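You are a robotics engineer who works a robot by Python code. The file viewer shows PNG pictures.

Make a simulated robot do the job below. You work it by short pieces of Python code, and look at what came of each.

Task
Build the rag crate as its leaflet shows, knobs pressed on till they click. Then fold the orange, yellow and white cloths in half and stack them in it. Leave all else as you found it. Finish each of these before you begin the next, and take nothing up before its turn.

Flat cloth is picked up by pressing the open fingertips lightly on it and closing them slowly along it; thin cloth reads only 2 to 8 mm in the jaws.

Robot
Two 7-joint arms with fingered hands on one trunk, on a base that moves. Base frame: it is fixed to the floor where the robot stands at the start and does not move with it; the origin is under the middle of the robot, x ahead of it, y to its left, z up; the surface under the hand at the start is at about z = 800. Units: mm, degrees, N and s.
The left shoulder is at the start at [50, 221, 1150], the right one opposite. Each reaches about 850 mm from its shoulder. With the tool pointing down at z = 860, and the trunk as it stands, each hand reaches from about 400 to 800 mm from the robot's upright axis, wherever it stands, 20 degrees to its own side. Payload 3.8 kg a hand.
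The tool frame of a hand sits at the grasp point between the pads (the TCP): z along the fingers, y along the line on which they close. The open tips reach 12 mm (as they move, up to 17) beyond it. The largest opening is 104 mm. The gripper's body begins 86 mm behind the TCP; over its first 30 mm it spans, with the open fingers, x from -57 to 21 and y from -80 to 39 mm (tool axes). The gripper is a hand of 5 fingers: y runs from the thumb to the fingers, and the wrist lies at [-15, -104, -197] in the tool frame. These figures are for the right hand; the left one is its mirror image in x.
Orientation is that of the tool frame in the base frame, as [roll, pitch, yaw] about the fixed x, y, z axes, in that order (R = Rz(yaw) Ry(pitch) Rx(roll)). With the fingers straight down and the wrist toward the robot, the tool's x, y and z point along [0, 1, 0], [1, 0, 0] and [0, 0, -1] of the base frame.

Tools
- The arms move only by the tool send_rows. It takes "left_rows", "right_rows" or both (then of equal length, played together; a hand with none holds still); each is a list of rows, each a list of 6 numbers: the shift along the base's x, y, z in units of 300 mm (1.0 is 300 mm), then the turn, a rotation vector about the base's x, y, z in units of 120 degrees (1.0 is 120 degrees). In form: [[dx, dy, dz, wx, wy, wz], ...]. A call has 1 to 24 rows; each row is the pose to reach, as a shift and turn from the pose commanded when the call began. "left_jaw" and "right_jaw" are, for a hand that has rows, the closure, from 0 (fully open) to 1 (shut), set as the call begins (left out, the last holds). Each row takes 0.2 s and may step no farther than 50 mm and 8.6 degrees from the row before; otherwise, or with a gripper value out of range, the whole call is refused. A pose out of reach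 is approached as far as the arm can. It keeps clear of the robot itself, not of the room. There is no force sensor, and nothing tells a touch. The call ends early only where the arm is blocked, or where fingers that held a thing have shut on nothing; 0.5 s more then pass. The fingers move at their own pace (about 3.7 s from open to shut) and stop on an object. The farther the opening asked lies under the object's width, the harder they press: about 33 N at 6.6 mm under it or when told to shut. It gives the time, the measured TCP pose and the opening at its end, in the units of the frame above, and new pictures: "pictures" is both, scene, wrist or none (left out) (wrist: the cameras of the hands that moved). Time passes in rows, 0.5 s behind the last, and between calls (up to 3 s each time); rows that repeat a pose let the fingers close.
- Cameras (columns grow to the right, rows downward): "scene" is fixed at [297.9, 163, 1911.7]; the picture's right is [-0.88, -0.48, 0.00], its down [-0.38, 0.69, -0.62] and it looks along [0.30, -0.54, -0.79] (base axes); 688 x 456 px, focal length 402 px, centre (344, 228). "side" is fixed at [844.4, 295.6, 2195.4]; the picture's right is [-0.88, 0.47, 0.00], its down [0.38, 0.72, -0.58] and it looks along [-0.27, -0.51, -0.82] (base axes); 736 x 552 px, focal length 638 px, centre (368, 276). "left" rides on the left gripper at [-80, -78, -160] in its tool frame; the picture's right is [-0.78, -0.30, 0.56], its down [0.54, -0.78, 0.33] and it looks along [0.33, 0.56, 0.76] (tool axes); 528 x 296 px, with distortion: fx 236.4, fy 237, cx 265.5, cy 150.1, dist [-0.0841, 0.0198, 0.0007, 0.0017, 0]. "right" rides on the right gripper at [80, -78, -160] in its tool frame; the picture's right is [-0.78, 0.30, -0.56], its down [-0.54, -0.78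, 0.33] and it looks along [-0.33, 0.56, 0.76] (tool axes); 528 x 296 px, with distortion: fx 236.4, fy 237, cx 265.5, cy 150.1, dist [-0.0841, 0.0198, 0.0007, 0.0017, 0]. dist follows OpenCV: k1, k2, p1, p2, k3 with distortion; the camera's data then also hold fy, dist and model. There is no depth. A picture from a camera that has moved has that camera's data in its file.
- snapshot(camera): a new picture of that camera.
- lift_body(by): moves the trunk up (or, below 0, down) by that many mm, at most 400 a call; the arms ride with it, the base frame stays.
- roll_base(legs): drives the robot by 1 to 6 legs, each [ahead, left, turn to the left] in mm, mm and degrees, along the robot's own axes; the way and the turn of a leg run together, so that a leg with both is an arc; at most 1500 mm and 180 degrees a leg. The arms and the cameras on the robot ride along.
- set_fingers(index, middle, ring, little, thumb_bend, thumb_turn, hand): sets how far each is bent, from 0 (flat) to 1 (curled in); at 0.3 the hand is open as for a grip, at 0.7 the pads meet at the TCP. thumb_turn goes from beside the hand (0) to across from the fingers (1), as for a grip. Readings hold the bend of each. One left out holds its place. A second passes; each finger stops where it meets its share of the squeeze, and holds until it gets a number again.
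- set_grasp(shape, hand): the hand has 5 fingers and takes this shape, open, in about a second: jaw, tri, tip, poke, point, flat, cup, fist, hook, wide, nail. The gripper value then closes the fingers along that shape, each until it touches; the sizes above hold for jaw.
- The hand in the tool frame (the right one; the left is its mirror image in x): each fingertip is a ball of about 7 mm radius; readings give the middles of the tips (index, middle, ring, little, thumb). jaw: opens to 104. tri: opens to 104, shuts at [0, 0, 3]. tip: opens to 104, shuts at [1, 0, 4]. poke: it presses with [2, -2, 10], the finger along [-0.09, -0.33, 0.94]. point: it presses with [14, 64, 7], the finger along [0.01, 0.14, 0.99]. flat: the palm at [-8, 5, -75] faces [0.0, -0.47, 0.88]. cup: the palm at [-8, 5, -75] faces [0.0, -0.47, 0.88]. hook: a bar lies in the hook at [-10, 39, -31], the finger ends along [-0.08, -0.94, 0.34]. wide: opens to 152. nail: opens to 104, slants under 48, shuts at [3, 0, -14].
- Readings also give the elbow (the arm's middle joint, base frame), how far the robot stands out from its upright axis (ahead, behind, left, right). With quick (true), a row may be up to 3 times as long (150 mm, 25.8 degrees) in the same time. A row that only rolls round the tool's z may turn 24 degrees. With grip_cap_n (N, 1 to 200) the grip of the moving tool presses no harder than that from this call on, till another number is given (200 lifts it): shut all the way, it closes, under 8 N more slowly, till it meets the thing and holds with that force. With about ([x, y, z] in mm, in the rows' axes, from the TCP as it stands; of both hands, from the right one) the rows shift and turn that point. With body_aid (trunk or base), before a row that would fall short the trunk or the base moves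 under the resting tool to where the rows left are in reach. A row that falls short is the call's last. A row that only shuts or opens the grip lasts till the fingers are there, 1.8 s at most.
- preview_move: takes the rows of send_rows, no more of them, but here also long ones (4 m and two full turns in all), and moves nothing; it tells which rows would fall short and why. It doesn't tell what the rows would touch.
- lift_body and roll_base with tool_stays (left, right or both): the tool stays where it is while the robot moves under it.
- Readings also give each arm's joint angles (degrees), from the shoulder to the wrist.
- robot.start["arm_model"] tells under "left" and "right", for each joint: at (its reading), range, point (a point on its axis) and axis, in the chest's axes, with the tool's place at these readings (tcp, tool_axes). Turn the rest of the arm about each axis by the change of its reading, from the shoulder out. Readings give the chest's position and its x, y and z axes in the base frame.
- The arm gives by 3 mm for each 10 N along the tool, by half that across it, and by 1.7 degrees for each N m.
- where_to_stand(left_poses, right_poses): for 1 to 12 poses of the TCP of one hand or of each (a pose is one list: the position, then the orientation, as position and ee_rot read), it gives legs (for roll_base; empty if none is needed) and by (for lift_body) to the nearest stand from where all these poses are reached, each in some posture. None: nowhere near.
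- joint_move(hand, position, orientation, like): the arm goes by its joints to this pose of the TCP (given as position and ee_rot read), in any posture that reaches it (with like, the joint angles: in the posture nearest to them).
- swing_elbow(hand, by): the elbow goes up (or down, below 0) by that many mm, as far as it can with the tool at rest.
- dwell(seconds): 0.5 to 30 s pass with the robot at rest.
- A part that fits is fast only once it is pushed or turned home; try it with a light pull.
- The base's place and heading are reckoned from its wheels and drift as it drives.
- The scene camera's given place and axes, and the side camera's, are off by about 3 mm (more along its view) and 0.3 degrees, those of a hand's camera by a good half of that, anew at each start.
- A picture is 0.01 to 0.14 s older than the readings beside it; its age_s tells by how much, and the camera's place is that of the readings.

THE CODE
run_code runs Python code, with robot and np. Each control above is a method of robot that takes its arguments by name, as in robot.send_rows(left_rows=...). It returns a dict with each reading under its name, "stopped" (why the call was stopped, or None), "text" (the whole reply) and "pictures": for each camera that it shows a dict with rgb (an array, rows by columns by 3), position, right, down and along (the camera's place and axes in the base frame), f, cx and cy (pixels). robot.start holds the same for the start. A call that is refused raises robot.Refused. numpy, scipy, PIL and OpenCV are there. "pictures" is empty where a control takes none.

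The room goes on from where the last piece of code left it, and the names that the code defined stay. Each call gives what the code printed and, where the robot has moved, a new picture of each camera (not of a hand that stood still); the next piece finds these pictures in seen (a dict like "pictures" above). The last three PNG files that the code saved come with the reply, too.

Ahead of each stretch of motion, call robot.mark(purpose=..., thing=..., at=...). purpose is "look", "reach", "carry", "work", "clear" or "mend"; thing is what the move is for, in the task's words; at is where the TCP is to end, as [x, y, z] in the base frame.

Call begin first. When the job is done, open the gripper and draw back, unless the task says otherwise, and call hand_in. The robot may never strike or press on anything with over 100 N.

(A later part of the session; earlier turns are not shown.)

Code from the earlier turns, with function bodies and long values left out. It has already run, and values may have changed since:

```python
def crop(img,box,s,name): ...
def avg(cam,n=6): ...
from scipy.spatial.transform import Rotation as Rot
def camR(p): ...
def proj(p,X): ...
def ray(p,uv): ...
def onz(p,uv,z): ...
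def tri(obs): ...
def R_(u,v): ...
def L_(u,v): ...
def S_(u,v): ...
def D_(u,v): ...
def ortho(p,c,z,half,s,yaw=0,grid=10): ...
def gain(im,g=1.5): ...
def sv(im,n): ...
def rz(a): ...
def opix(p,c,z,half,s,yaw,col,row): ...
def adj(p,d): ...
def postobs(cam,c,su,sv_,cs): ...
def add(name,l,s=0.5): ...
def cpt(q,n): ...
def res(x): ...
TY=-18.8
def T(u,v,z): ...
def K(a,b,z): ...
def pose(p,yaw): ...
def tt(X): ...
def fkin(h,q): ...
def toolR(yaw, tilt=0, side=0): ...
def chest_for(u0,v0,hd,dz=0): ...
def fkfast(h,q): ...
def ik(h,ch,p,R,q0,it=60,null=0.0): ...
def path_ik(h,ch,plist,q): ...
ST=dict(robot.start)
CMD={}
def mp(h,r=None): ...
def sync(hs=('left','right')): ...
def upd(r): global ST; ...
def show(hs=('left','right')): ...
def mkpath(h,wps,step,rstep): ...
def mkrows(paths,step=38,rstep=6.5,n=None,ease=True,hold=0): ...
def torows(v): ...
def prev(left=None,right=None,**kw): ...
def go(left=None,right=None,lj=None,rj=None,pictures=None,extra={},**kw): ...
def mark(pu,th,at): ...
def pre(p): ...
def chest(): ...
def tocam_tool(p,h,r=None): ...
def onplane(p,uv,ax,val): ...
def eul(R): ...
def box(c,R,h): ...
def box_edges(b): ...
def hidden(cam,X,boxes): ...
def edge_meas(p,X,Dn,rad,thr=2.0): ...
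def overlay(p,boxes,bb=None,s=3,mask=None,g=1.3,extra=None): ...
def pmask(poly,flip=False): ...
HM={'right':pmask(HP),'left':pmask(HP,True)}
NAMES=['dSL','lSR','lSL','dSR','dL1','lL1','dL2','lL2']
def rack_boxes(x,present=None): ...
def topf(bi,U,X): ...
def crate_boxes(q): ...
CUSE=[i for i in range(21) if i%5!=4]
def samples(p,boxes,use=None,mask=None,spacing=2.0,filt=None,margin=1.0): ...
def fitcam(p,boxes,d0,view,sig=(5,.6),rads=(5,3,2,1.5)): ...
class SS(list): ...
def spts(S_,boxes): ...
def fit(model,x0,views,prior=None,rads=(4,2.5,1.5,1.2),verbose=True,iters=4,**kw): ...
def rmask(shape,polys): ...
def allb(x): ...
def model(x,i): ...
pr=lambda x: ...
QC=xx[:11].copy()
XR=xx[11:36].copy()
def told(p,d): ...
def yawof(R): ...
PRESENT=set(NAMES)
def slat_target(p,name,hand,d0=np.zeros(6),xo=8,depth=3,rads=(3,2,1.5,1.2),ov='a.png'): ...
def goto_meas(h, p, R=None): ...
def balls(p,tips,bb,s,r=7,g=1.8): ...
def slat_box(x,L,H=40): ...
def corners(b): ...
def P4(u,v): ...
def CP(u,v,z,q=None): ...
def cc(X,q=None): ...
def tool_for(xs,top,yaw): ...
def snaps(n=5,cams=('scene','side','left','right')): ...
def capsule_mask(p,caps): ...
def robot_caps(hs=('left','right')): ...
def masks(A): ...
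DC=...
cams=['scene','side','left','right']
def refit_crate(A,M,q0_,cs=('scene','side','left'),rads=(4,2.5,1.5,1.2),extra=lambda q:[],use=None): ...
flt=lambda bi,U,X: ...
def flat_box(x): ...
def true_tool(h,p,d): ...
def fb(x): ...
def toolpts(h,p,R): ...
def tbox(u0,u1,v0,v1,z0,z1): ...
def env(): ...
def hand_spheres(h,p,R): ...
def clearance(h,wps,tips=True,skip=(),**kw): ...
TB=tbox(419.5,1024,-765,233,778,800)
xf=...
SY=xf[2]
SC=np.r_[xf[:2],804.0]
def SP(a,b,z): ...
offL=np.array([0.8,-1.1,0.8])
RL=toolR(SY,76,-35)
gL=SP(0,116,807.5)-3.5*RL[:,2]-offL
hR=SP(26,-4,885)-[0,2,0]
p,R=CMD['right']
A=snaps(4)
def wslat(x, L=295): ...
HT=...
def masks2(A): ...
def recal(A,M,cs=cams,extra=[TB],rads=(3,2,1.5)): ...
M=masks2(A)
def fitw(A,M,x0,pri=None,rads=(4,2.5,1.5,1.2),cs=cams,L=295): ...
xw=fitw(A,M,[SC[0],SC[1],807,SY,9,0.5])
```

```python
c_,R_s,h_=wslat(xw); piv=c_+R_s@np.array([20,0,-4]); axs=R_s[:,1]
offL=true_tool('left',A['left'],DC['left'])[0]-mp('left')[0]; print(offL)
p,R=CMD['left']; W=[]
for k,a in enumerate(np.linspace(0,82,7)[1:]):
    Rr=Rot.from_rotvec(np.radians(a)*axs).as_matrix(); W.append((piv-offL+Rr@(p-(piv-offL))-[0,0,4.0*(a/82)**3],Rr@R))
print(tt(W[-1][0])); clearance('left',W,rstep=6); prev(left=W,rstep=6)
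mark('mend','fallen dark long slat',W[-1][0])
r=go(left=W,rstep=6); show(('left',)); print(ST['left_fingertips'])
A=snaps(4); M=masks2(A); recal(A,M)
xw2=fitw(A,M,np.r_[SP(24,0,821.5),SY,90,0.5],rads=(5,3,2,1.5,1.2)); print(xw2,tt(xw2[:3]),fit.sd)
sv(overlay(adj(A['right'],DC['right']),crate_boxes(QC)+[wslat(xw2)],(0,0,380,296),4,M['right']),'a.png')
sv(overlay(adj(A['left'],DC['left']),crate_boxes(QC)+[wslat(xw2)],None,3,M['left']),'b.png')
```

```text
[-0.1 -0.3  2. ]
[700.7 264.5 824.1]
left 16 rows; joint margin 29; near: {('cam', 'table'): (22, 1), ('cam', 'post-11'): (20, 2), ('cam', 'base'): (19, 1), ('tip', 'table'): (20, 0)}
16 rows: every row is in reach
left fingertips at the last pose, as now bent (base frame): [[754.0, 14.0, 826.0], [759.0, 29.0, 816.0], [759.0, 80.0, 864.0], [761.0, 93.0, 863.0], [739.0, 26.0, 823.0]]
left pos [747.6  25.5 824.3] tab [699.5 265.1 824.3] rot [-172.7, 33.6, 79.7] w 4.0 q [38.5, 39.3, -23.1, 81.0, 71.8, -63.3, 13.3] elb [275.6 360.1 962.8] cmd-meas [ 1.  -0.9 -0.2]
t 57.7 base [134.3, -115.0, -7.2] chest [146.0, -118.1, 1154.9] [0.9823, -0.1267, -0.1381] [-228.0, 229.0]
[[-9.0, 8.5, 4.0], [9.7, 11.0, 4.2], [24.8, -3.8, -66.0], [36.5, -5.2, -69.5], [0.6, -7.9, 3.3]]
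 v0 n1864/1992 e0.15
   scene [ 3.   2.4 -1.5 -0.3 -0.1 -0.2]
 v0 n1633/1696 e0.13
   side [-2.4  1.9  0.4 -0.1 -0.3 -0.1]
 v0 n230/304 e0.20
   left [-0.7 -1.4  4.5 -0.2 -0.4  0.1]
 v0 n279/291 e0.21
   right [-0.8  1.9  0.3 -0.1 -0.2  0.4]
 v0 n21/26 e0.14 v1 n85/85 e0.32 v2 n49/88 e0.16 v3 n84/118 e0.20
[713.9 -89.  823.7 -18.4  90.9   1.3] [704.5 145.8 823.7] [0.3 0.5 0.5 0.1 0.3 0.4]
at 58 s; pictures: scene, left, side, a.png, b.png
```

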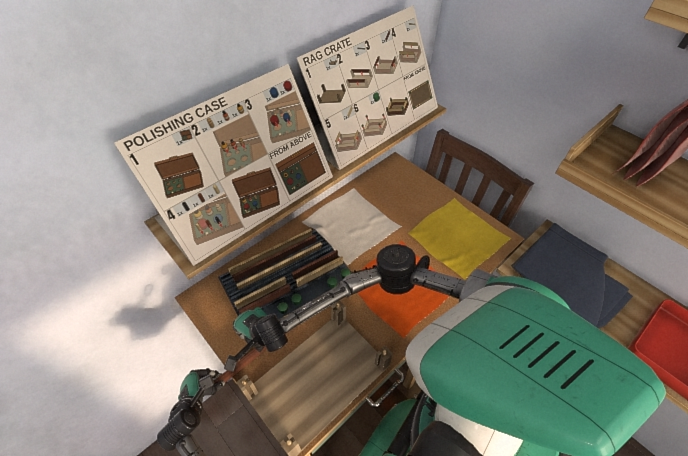

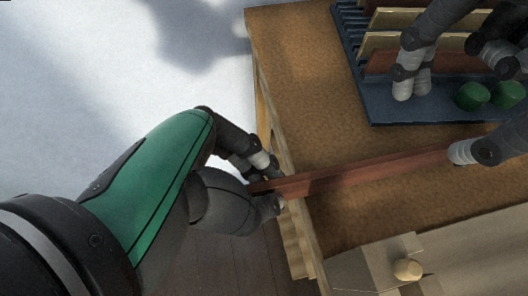

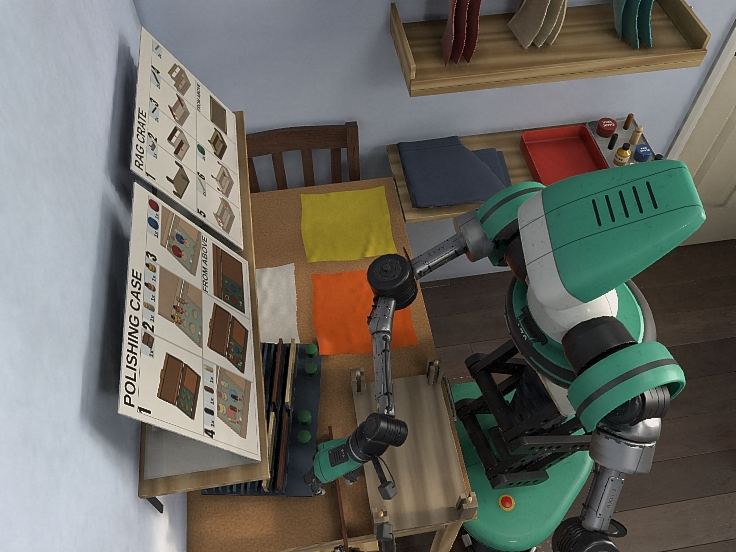

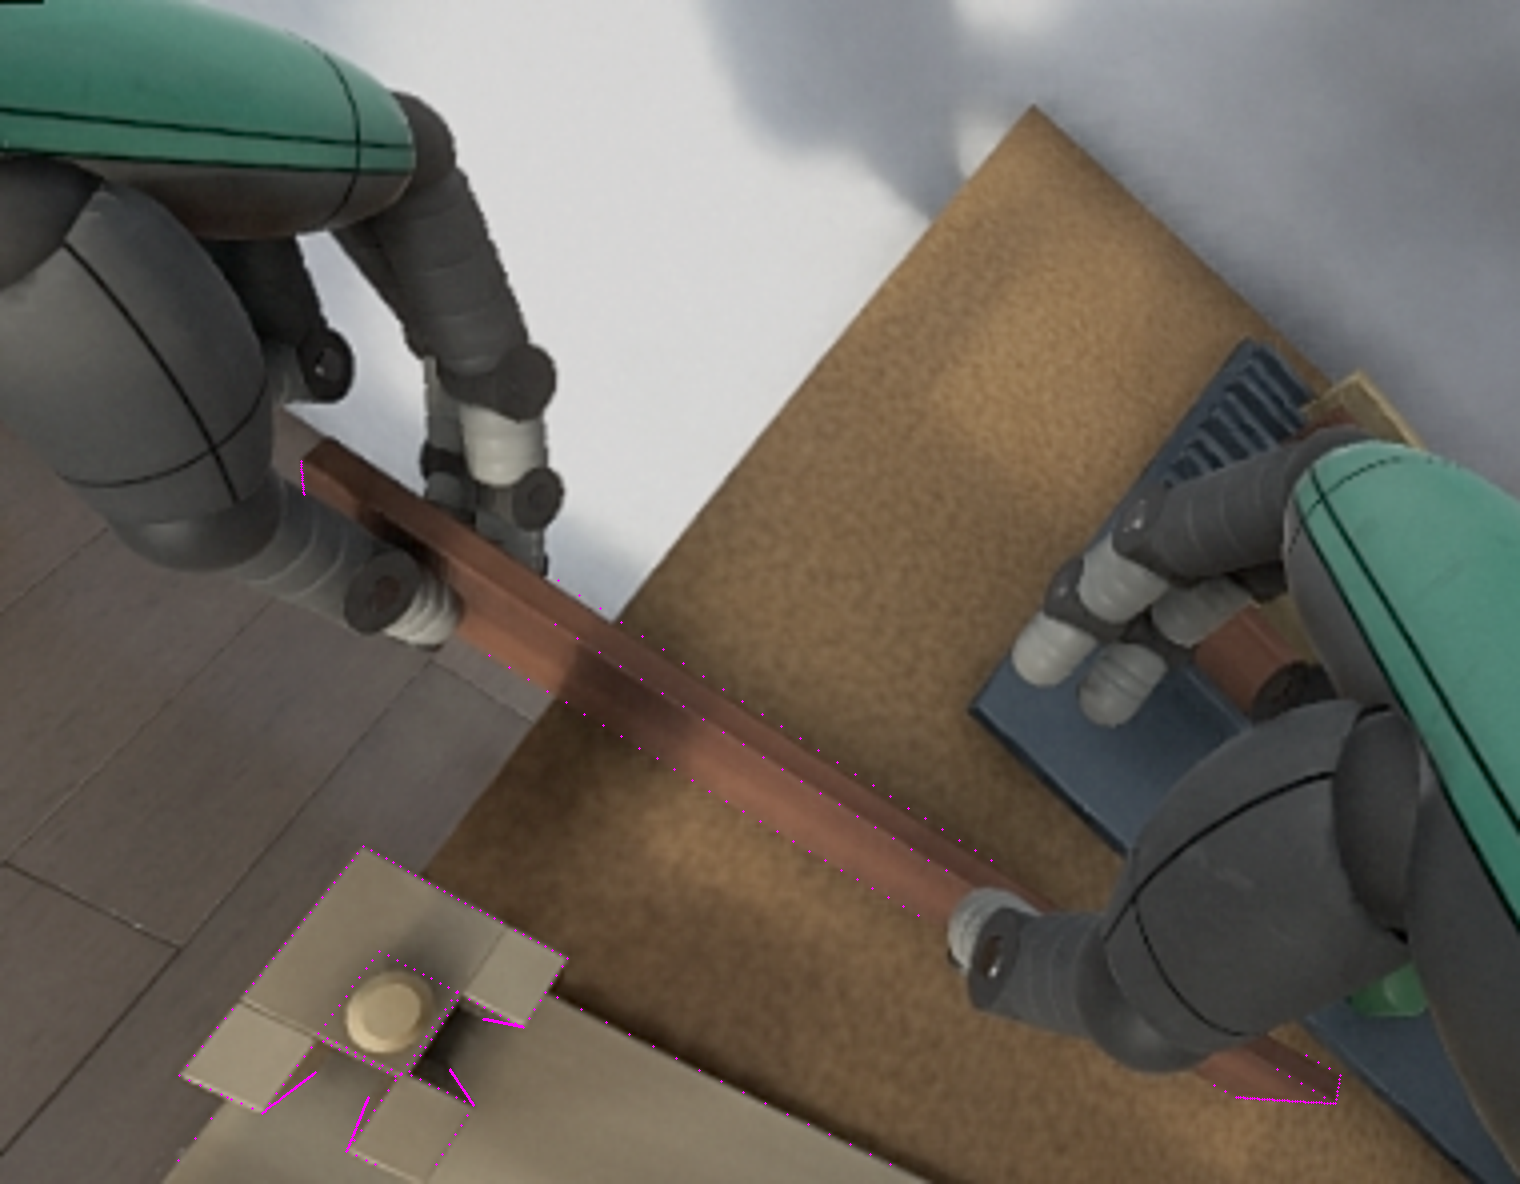

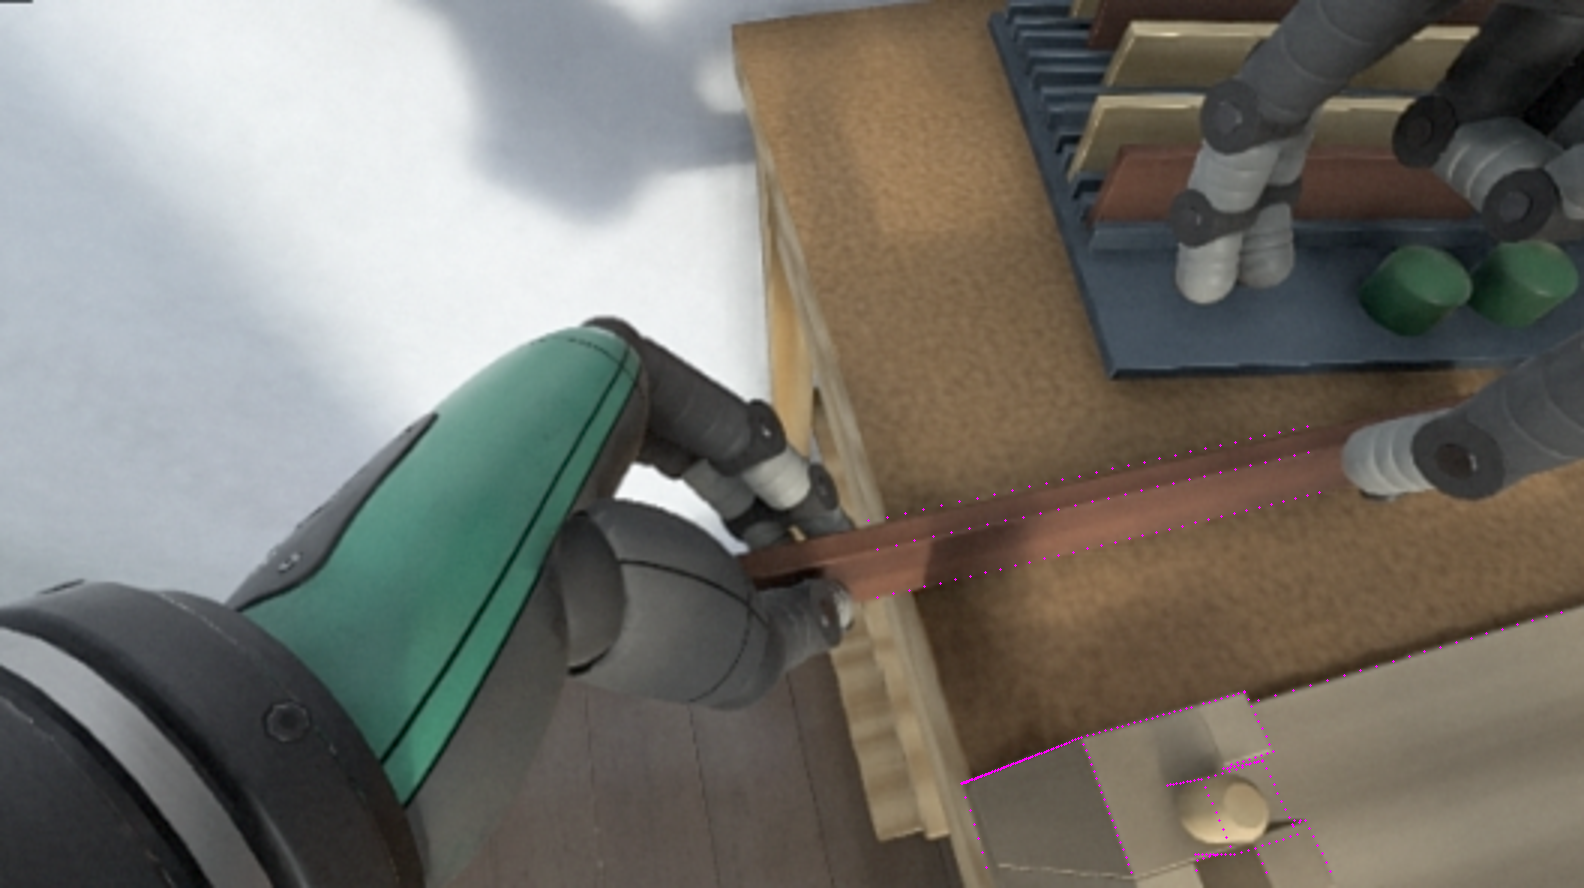

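```python
f,Rd=told(A['right'],DC['right']); yw=xw2[3]-DC['right'][5]; Rg=toolR(yw,1.0,1.3)
g=f(xw2[:3])+Rg@np.array([-2,1.0,0]); g[2]=f(xw2[:3])[2]+20-17+3.5; print(tt(g))
mark('reach','fallen dark long slat',g)
prev(right=[(g+[0,0,28],Rg),(g,Rg)],step=12)
r=go(right=[(g+[0,0,28],Rg),(g,Rg)],step=12,rj=1-24/104); show(('right',)); print(ST['right_fingertips'])
if not r.get('stopped') and np.linalg.norm(mp('right')[0]-g)<2.5:
    r=go(right=[(g,Rg)],rj=1.0,n=1,hold=2,extra=dict(grip_cap_n=16)); show(); print(ST['right_fingertips'])
A=snaps(4)
sv(overlay(A['right'],[],(0,0,380,296),4),'a.png'); sv(overlay(A['left'],[],None,3),'b.png')
```

```text
[705.5 141.7 829.6]
6 rows: every row is in reach
right fingertips at the last pose, as now bent (base frame): [[744.0, -94.0, 827.0], [738.0, -111.0, 826.0], [698.0, -115.0, 884.0], [693.0, -127.0, 891.0], [685.0, -84.0, 826.0]]
right pos [713.9 -93.1 829.8] tab [705.8 141.9 829.8] rot [178.8, -1.1, 71.3] w 25.6 q [79.1, 1.5, -87.6, 72.2, 33.4, -81.3, 87.0] elb [ 526.3 -196.9 1057.1] cmd-meas [-0.4 -0.1 -0.2]
t 59.3 base [134.3, -115.0, -7.2] chest [145.9, -118.2, 1155.1] [0.9823, -0.1267, -0.1379] [-228.0, 229.0]
[[8.4, 19.8, 2.3], [-9.7, 19.4, 3.2], [-24.8, -8.0, -54.9], [-37.6, -7.7, -62.3], [-0.5, -19.7, 3.3]]
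left pos [747.7  25.3 824.5] tab [699.7 264.9 824.5] rot [-172.8, 33.6, 79.6] w 4.0 q [38.5, 39.3, -23.1, 81.1, 71.8, -63.2, 13.3] elb [275.6 360.1 963.1] cmd-meas [ 0.9 -0.7 -0.4]
right pos [714.  -93.1 829.9] tab [705.9 142.  829.9] rot [178.8, -1.1, 71.3] w 4.0 q [79.1, 1.5, -87.6, 72.2, 33.4, -81.3, 87.0] elb [ 526.3 -196.9 1057.1] cmd-meas [-0.5 -0.1 -0.3]
t 61.4 base [134.3, -115.0, -7.2] chest [146.0, -118.1, 1155.1] [0.9823, -0.1268, -0.138] [-228.0, 229.0]
[[8.4, 8.0, 3.4], [-9.2, 7.9, 4.7], [-25.1, -6.3, -62.9], [-35.9, -7.0, -68.2], [0.2, -9.0, 1.7]]
at 61 s; pictures: scene, right, side, a.png, b.png
```

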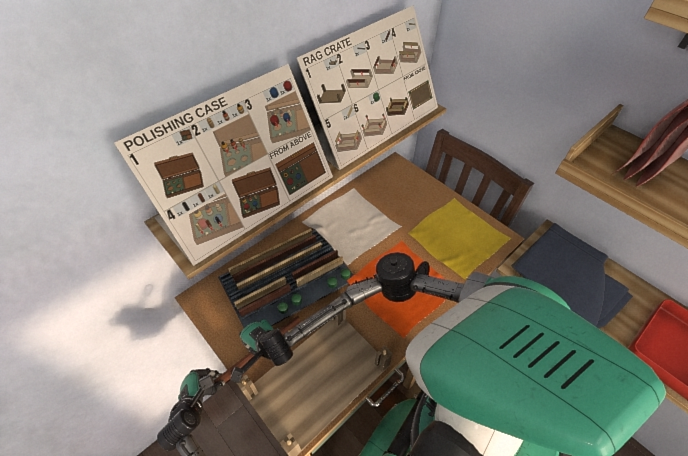

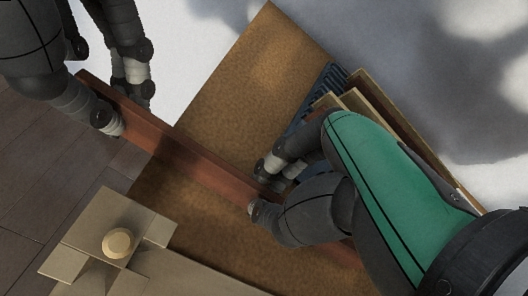

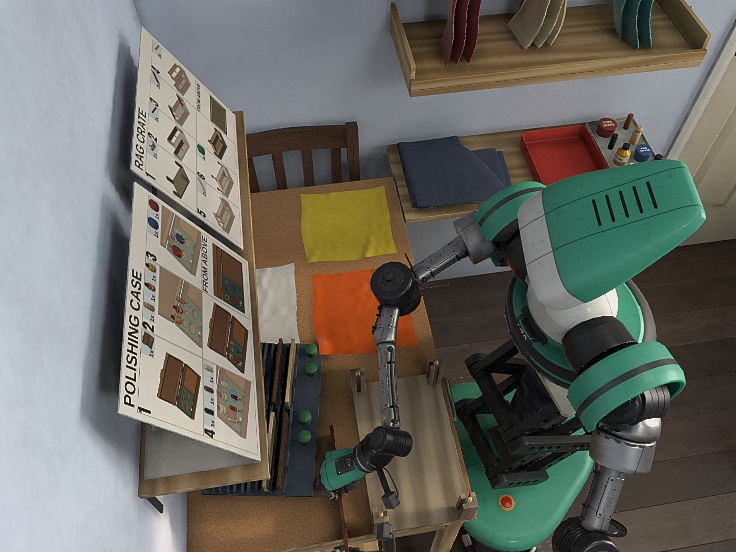

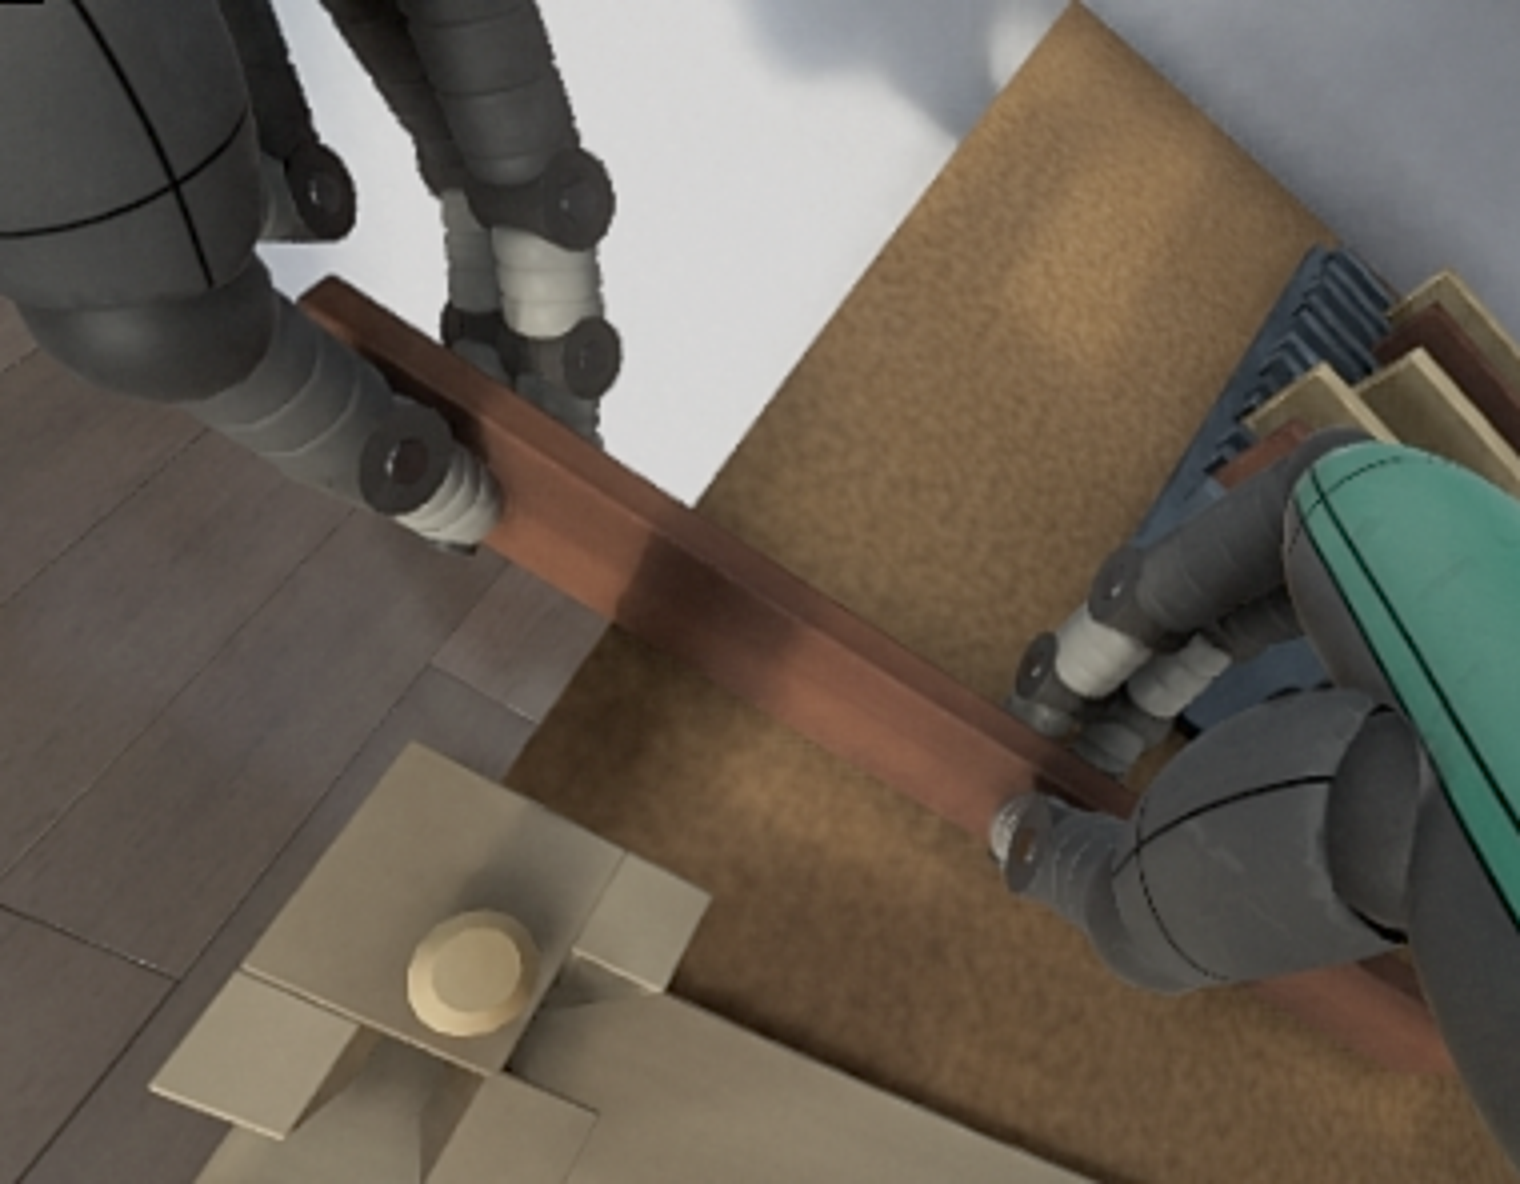

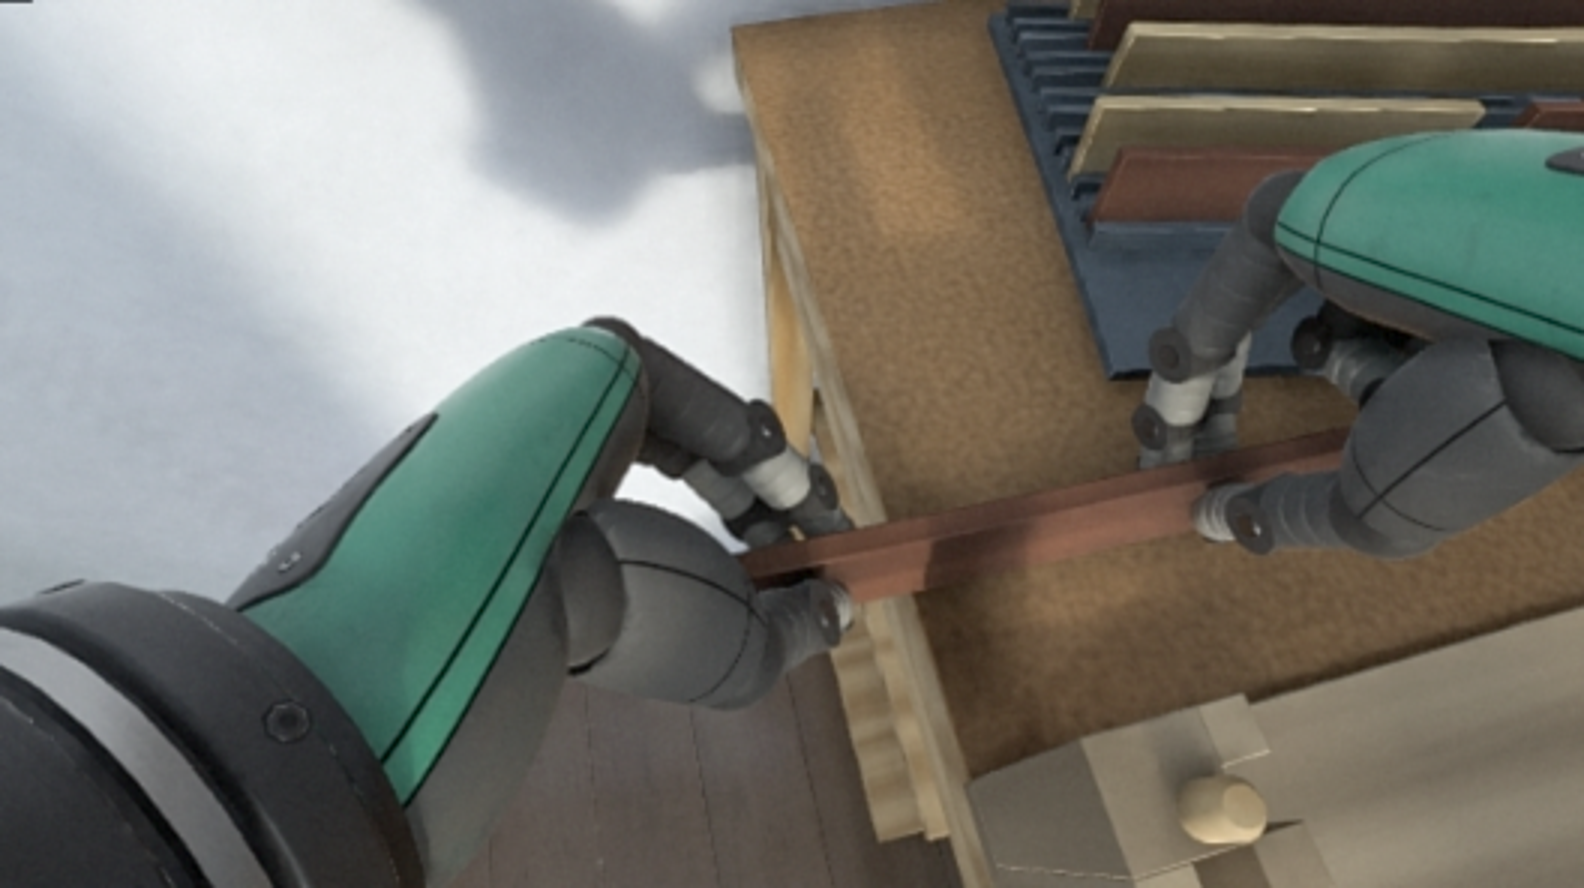

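```python
CAMT={h:tocam_tool(A[h],h) for h in('left','right')}
def vcam(h,p,R):
    q=dict(CAMT[h]); q['position']=p+R@q['position']
    for k in['right','down','along']: q[k]=R@q[k]
    return q
for pl,Rl in [(T(660,330,930),toolR(TY-35,0,-25)),(T(690,320,940),toolR(TY-45,0,-20))]:
    vc=vcam('left',pl,Rl); q,e,m,P=ik('left',chest(),pl,Rl,ST['left_joint angles'],null=10)
    print(tt(vc['position']),proj(vc,[CP(90,155,895),CP(90,-155,895),CP(90,-147,950),CP(-90,155,895),CP(-90,-155,895)]).round().tolist(),e,m)
pl,Rl=T(690,320,940),toolR(TY-45,0,-20)
def slat_in_tool(h,xw):
    tt_,RR=true_tool(h,A[h],DC[h]); c,Rs,_=wslat(xw); return RR.T@(c-tt_),RR.T@Rs
def tool_for2(h,sit,c,yaw,off=None):
    Rs=wslat([0,0,0,yaw,90,0])[1]; R=Rs@sit[1].T; p=np.array(c)-R@sit[0]
    d=DC[h]; Rd=Rot.from_rotvec(np.radians(d[3:6])).as_matrix(); o=true_tool(h,A[h],d)[0]-mp(h)[0]
    return p-o,Rd.T@R
M=masks2(A); recal(A,M,('right',)); sit=slat_in_tool('right',xw2); print(sit)
tR,RR=tool_for2('right',sit,CP(90,0,915+20),QC[2]); print(tt(tR))
p,R=CMD['left']; pr0,Rr0=CMD['right']
mark('clear','fallen dark long slat',pl)
r=go(left=[(p,R)],lj=1-36/104,n=1,hold=1)
mark('carry','first dark long slat',CP(90,0,845))
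WL=[(p-45*R[:,2]+rz(TY)@[0,15,0],R),(pl,Rl)]; WR=[(pr0+rz(TY)@[0,-10,40],Rr0),(T(690,100,925),RR),(tR+rz(TY)@[12,3,3],RR),(tR,RR)]
prev(left=WL,right=WR,step=22)
r=go(left=WL,right=WR,step=22); show(); print(ST['right_fingertips'])
A=snaps(5); M=masks2(A); recal(A,M)
x0=np.r_[CP(90,0,935),QC[2],90,0]
xw=fitw(A,M,x0,rads=(6,4,2.5,1.5,1.2)); print(cc(xw[:3]),xw[3]-QC[2],xw[4:],fit.sd)
def ovs(A,M,xw,L=295,extra=[]):
    B=crate_boxes(QC)+[wslat(xw,L)]+list(extra)
    sv(overlay(adj(A['right'],DC['right']),B,(0,0,400,296),4,M['right']),'a.png'); sv(overlay(adj(A['left'],DC['left']),B,(160,0,528,296),4,M['left']),'b.png')
ovs(A,M,xw)
```

```text
[ 594.2  370.9 1109.5] [[363.0, 138.0], [449.0, -1.0], [466.0, -40.0], [587.0, 239.0], [621.0, 20.0]] 3.376180861270533e-13 27.710171175704502
[ 621.3  360.7 1118.4] [[376.0, 142.0], [426.0, -18.0], [436.0, -57.0], [632.0, 208.0], [597.0, -24.0]] 1.7010123552763853e-13 24.00160656680349
 v0 n409/445 e0.25
   right [-0.6  1.9  0.4 -0.  -0.3  0.3]
(array([ 1.4, -1.5,  6.9]), array([[ 0.,  1., -0.],
       [-0.,  0.,  1.],
       [ 1., -0.,  0.]]))
[629.4  60.9 941.2]
12 rows: every row is in reach
left fingertips at the last pose, as now bent (base frame): [[757.0, 55.0, 940.0], [773.0, 62.0, 934.0], [790.0, 107.0, 984.0], [801.0, 113.0, 987.0], [743.0, 104.0, 938.0]]
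right fingertips at the last pose, as now bent (base frame): [[626.0, -140.0, 938.0], [620.0, -156.0, 938.0], [601.0, -166.0, 1007.0], [595.0, -177.0, 1011.0], [607.0, -142.0, 939.0]]
left pos [755.2  81.6 941.3] tab [688.6 320.6 941.3] rot [179.8, 20.1, 26.2] w 34.2 q [68.6, 34.7, -27.3, 53.3, 84.0, -97.5, -42.9] elb [ 364.3  357.5 1051. ] cmd-meas [ 1.1 -1.  -1.3]
right pos [ 615.7 -145.8  941. ] tab [629.8  60.4 941. ] rot [177.9, 0.1, 70.9] w 3.8 q [85.2, 18.0, -80.8, 108.4, 40.4, -103.3, 92.5] elb [ 546.1 -278.9 1091. ] cmd-meas [-0.2  0.6  0.2]
t 66.4 base [134.3, -115.0, -7.1] chest [146.2, -118.4, 1154.5] [0.9822, -0.1267, -0.1386] [-228.0, 229.0]
[[8.4, 8.0, 3.4], [-9.2, 7.9, 4.7], [-24.6, -3.8, -66.1], [-37.5, -5.6, -69.0], [-0.3, -9.4, 2.1]]
 v0 n1787/1921 e0.16
   scene [ 2.5  2.6 -1.8 -0.3 -0.1 -0.2]
 v0 n1282/1341 e0.14
   side [-3.2  1.6  1.1 -0.  -0.3 -0.1]
 v0 n810/1002 e0.16
   left [-0.5 -0.7  5.2 -0.2 -0.5  0.1]
 v0 n786/921 e0.15
   right [-1.3  0.1  0.1  0.1 -0.4  0.3]
 v0 n88/91 e0.31 v1 n168/170 e0.30 v2 n123/125 e0.31 v3 n110/120 e0.17
[ 88.7  -2.8 934.3] 0.458743704004565 [89.9 -0.9] [0.1 0.1 0.3 0.1 0.2 0.2]
at 66 s; pictures: scene, right, left, side, a.png, b.png
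```

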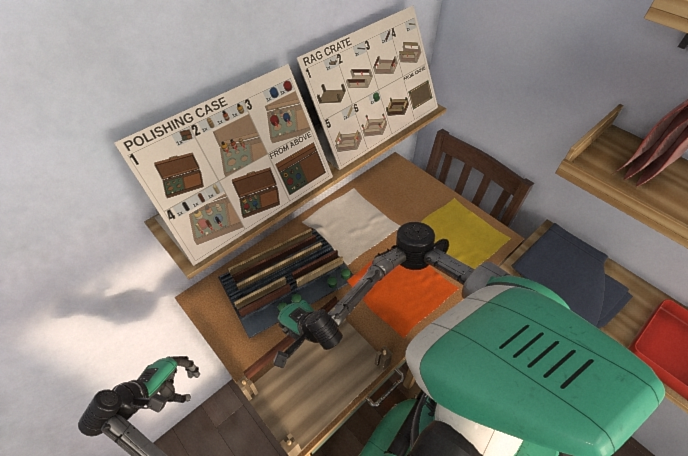

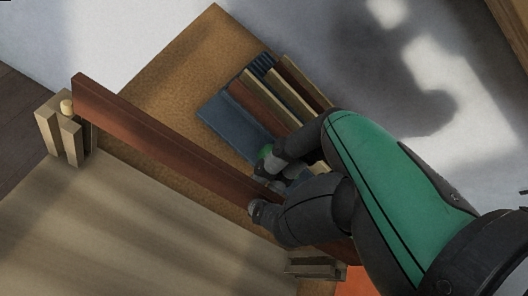

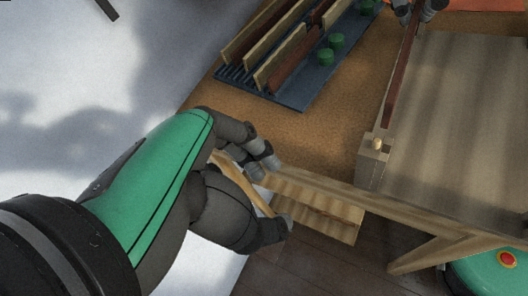

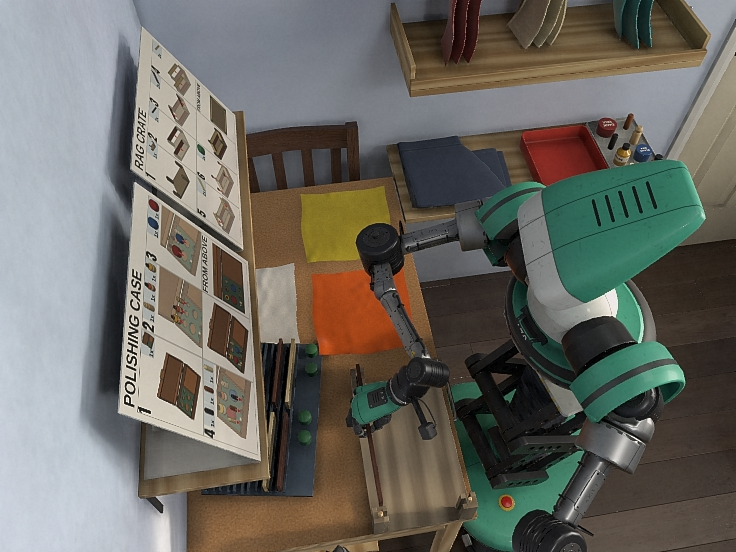

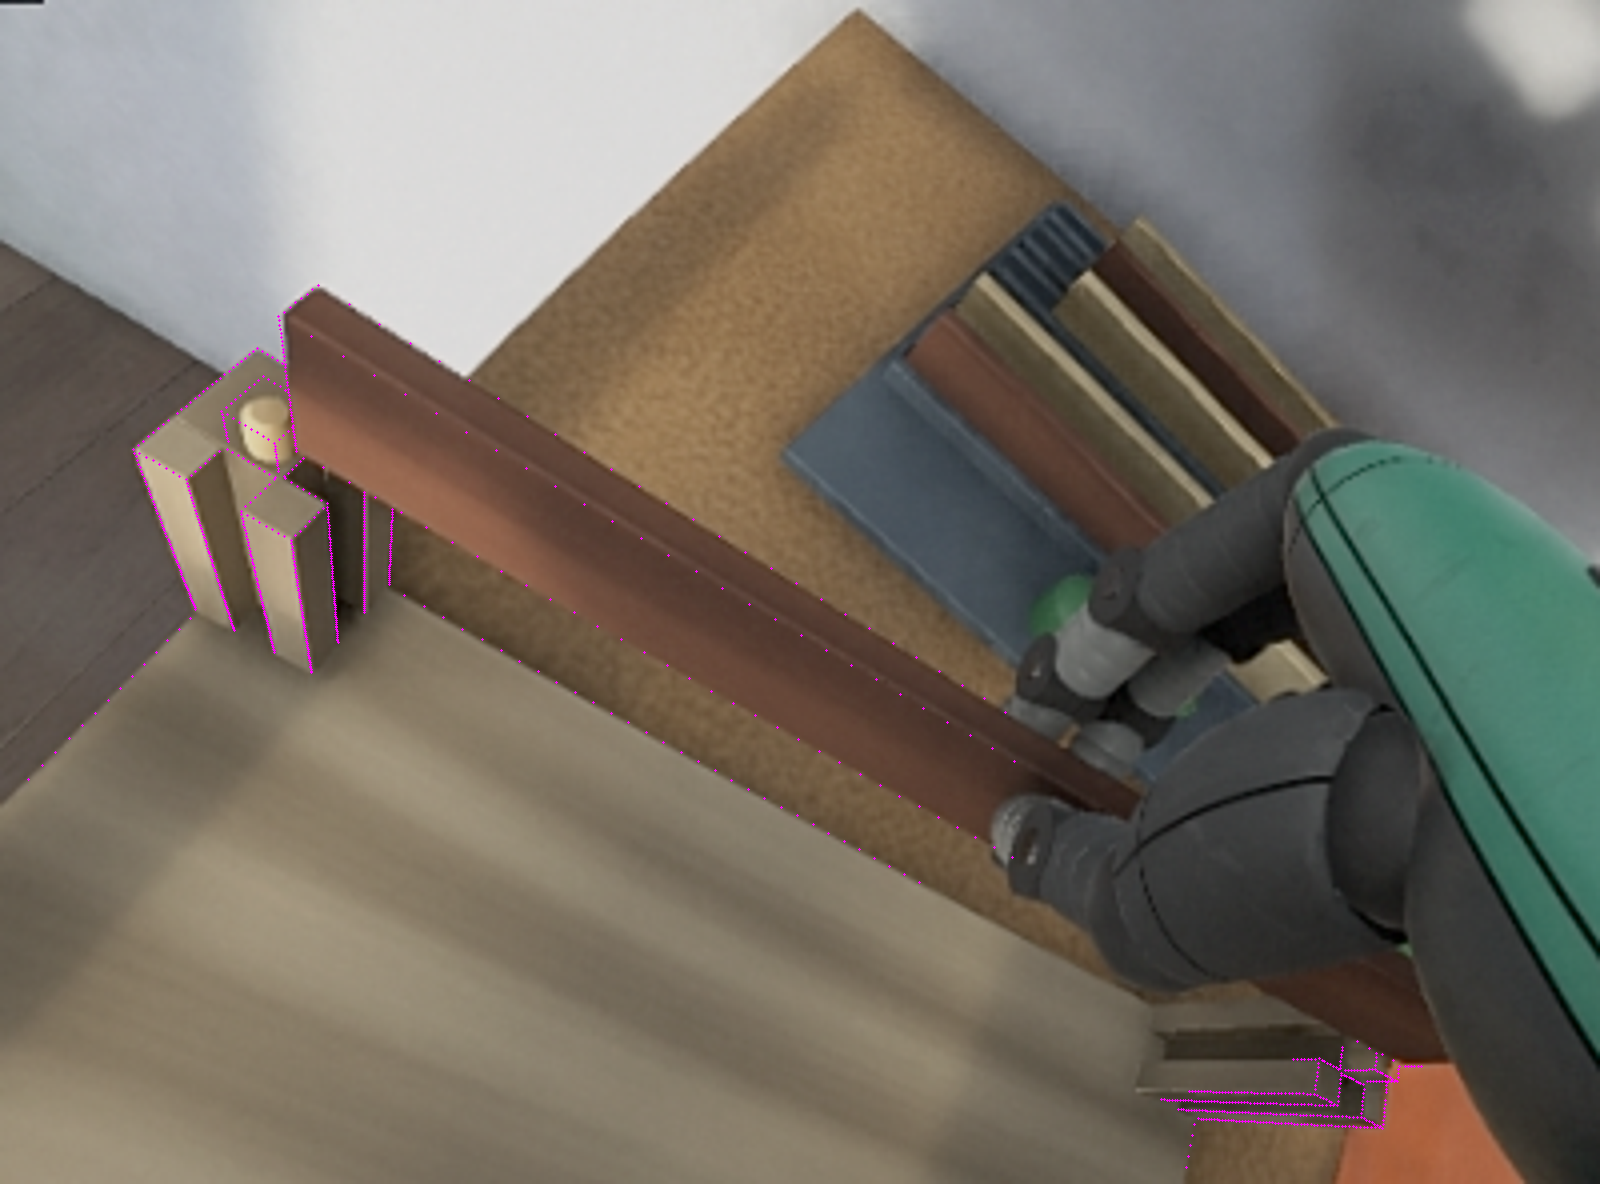

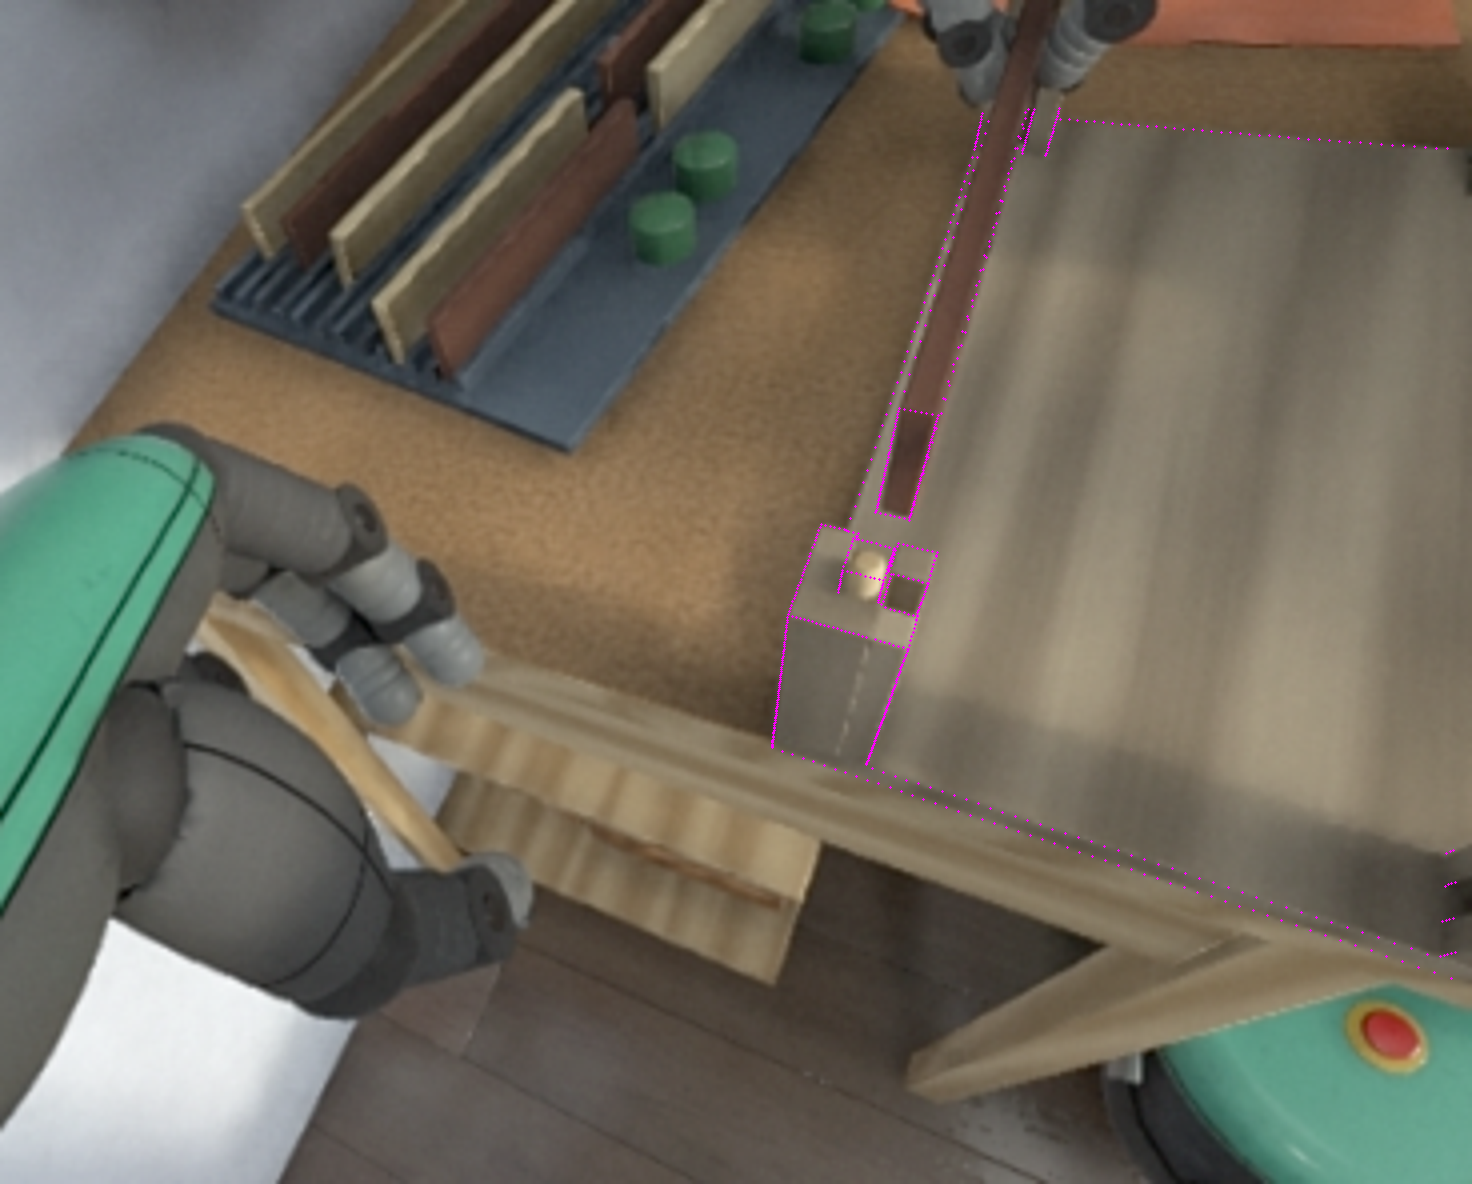

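```python
INS=[]  # boxes of slats already in the crate (crate-relative: u,v,z,yaw offset,L)
def ins_boxes(): return [box(CP(u,v,z),rz(QC[2]+a),[4,L/2,20]) for u,v,z,a,L in INS]
def joint_slat(A,M,x0,L=295,cs=None,rads=(2,1.5,1.2),freeL=False,pri=None):
    cs=cs or cams; D0=np.concatenate([DC[c] for c in cs]); CBx=crate_boxes(QC); IB=ins_boxes()
    def md(x,i): return adj(A[cs[i]],x[7+6*i:13+6*i]),CBx+[wslat(x[:6],x[6])]+IB+[TB]
    def pr(x): return np.r_[(x[6]-L)/(3 if freeL else 0.05),(x[7:]-D0)/np.tile([1.5,1.5,1.5,.15,.15,.15],len(cs)),pri(x) if pri else []]
    x=fit(md,np.r_[x0,L,D0],[dict(use=CUSE+[21],mask=M[c]) for c in cs],pr,rads=rads,spacing=1.5)
    for i,c in enumerate(cs): DC[c]=x[7+6*i:13+6*i]
    c,R,h=wslat(x[:6],x[6]); np.set_printoptions(precision=2)
    print('centre',cc(c),'dyaw %.2f roll %.2f pitch %.2f L %.1f'%((x[3]-QC[2]+45)%90-45,x[4],x[5],x[6]),'sd',fit.sd[:7])
    print(' bottom ends',cc(c+R@[20,h[1],0]),cc(c+R@[20,-h[1],0])); np.set_printoptions(precision=1)
    return x[:6]
xw_=joint_slat(A,M,xw,freeL=True)
xw_2=joint_slat(A,M,xw,cs=['right'])
xw_3=joint_slat(A,M,xw,cs=['right','left'])
xw=joint_slat(A,M,xw)
```

```text
v0 n1269/1381 e0.17 v1 n1144/1228 e0.19 v2 n535/606 e0.18 v3 n806/866 e0.19
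centre [ 88.81  -1.87 933.72] dyaw 0.41 roll 89.94 pitch -0.95 L 293.8 sd [0.15 0.38 0.43 0.05 0.18 0.2  0.76]
 bottom ends [ 87.77 144.7  911.3 ] [  89.89 -149.1   916.15]
 v0 n805/867 e0.18
centre [ 89.25  -2.29 932.78] dyaw 0.42 roll 90.11 pitch -0.88 L 295.0 sd [1.06 1.03 1.38 0.33 0.63 0.71 0.05]
 bottom ends [ 88.14 144.88 910.5 ] [  90.29 -150.08  915.06]
 v0 n805/869 e0.18 v1 n539/605 e0.19
centre [ 88.83  -3.   933.63] dyaw 0.53 roll 89.73 pitch -0.60 L 295.0 sd [0.18 0.17 0.44 0.07 0.2  0.2  0.05]
 bottom ends [ 87.56 144.27 912.07] [  90.3  -150.7   915.18]
 v0 n1271/1382 e0.17 v1 n1144/1228 e0.19 v2 n531/606 e0.19 v3 n805/869 e0.18
centre [ 88.87  -2.41 933.16] dyaw 0.43 roll 89.94 pitch -0.80 L 295.0 sd [0.14 0.15 0.38 0.05 0.18 0.18 0.05]
 bottom ends [ 87.79 144.79 911.09] [  89.99 -150.17  915.23]
at 66 s; pictures: none, as the robot has not moved
```

```python
def correct(h,xw,c_t,yaw_t,pitch_t=0,roll_t=90):
    # rigid motion that takes the measured slat to the wanted pose, applied to the commanded tool pose
    c,Rs,_=wslat(xw); Rt_=wslat([0,0,0,yaw_t,roll_t,pitch_t])[1]; dR=Rt_@Rs.T
    tt_,RR=true_tool(h,A[h],DC[h]); newt=np.array(c_t)+dR@(tt_-c); p,R=CMD[h]
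    return p+(newt-tt_),dR@R
t1,R1=correct('right',xw,CP(90,0,894.7+4+20),QC[2],-0.3)
r=go(right=[(t1+[0,0,9],R1),(t1,R1)],step=6); show(('right',))
A=snaps(5); M=masks2(A); recal(A,M,('right',))
xw=joint_slat(A,M,np.r_[CP(90,0,918.7),QC[2],90,-0.3],rads=(3,2,1.5,1.2)); ovs(A,M,xw)
```

```text
right pos [ 617.4 -143.1  926.7] tab [630.6  63.5 926.7] rot [178.0, 0.1, 70.4] w 3.8 q [84.0, 17.3, -82.0, 107.2, 38.9, -102.5, 93.3] elb [ 544.9 -276.  1084. ] cmd-meas [-0.1 -0.2  0. ]
t 67.5 base [134.3, -115.0, -7.2] chest [146.2, -118.2, 1154.6] [0.9822, -0.1267, -0.1386] [-228.0, 229.0]
 v0 n786/956 e0.21
   right [-1.5  0.   0.1  0.1 -0.5  0.3]
 v0 n1234/1362 e0.17 v1 n1161/1267 e0.19 v2 n463/536 e0.22 v3 n777/880 e0.19
centre [ 89.37   1.   919.24] dyaw -0.17 roll 90.23 pitch -0.99 L 295.0 sd [0.16 0.16 0.43 0.06 0.21 0.23 0.05]
 bottom ends [ 89.73 148.13 896.7 ] [  88.84 -146.82  901.79]
at 67 s; pictures: scene, right, side, a.png, b.png
```

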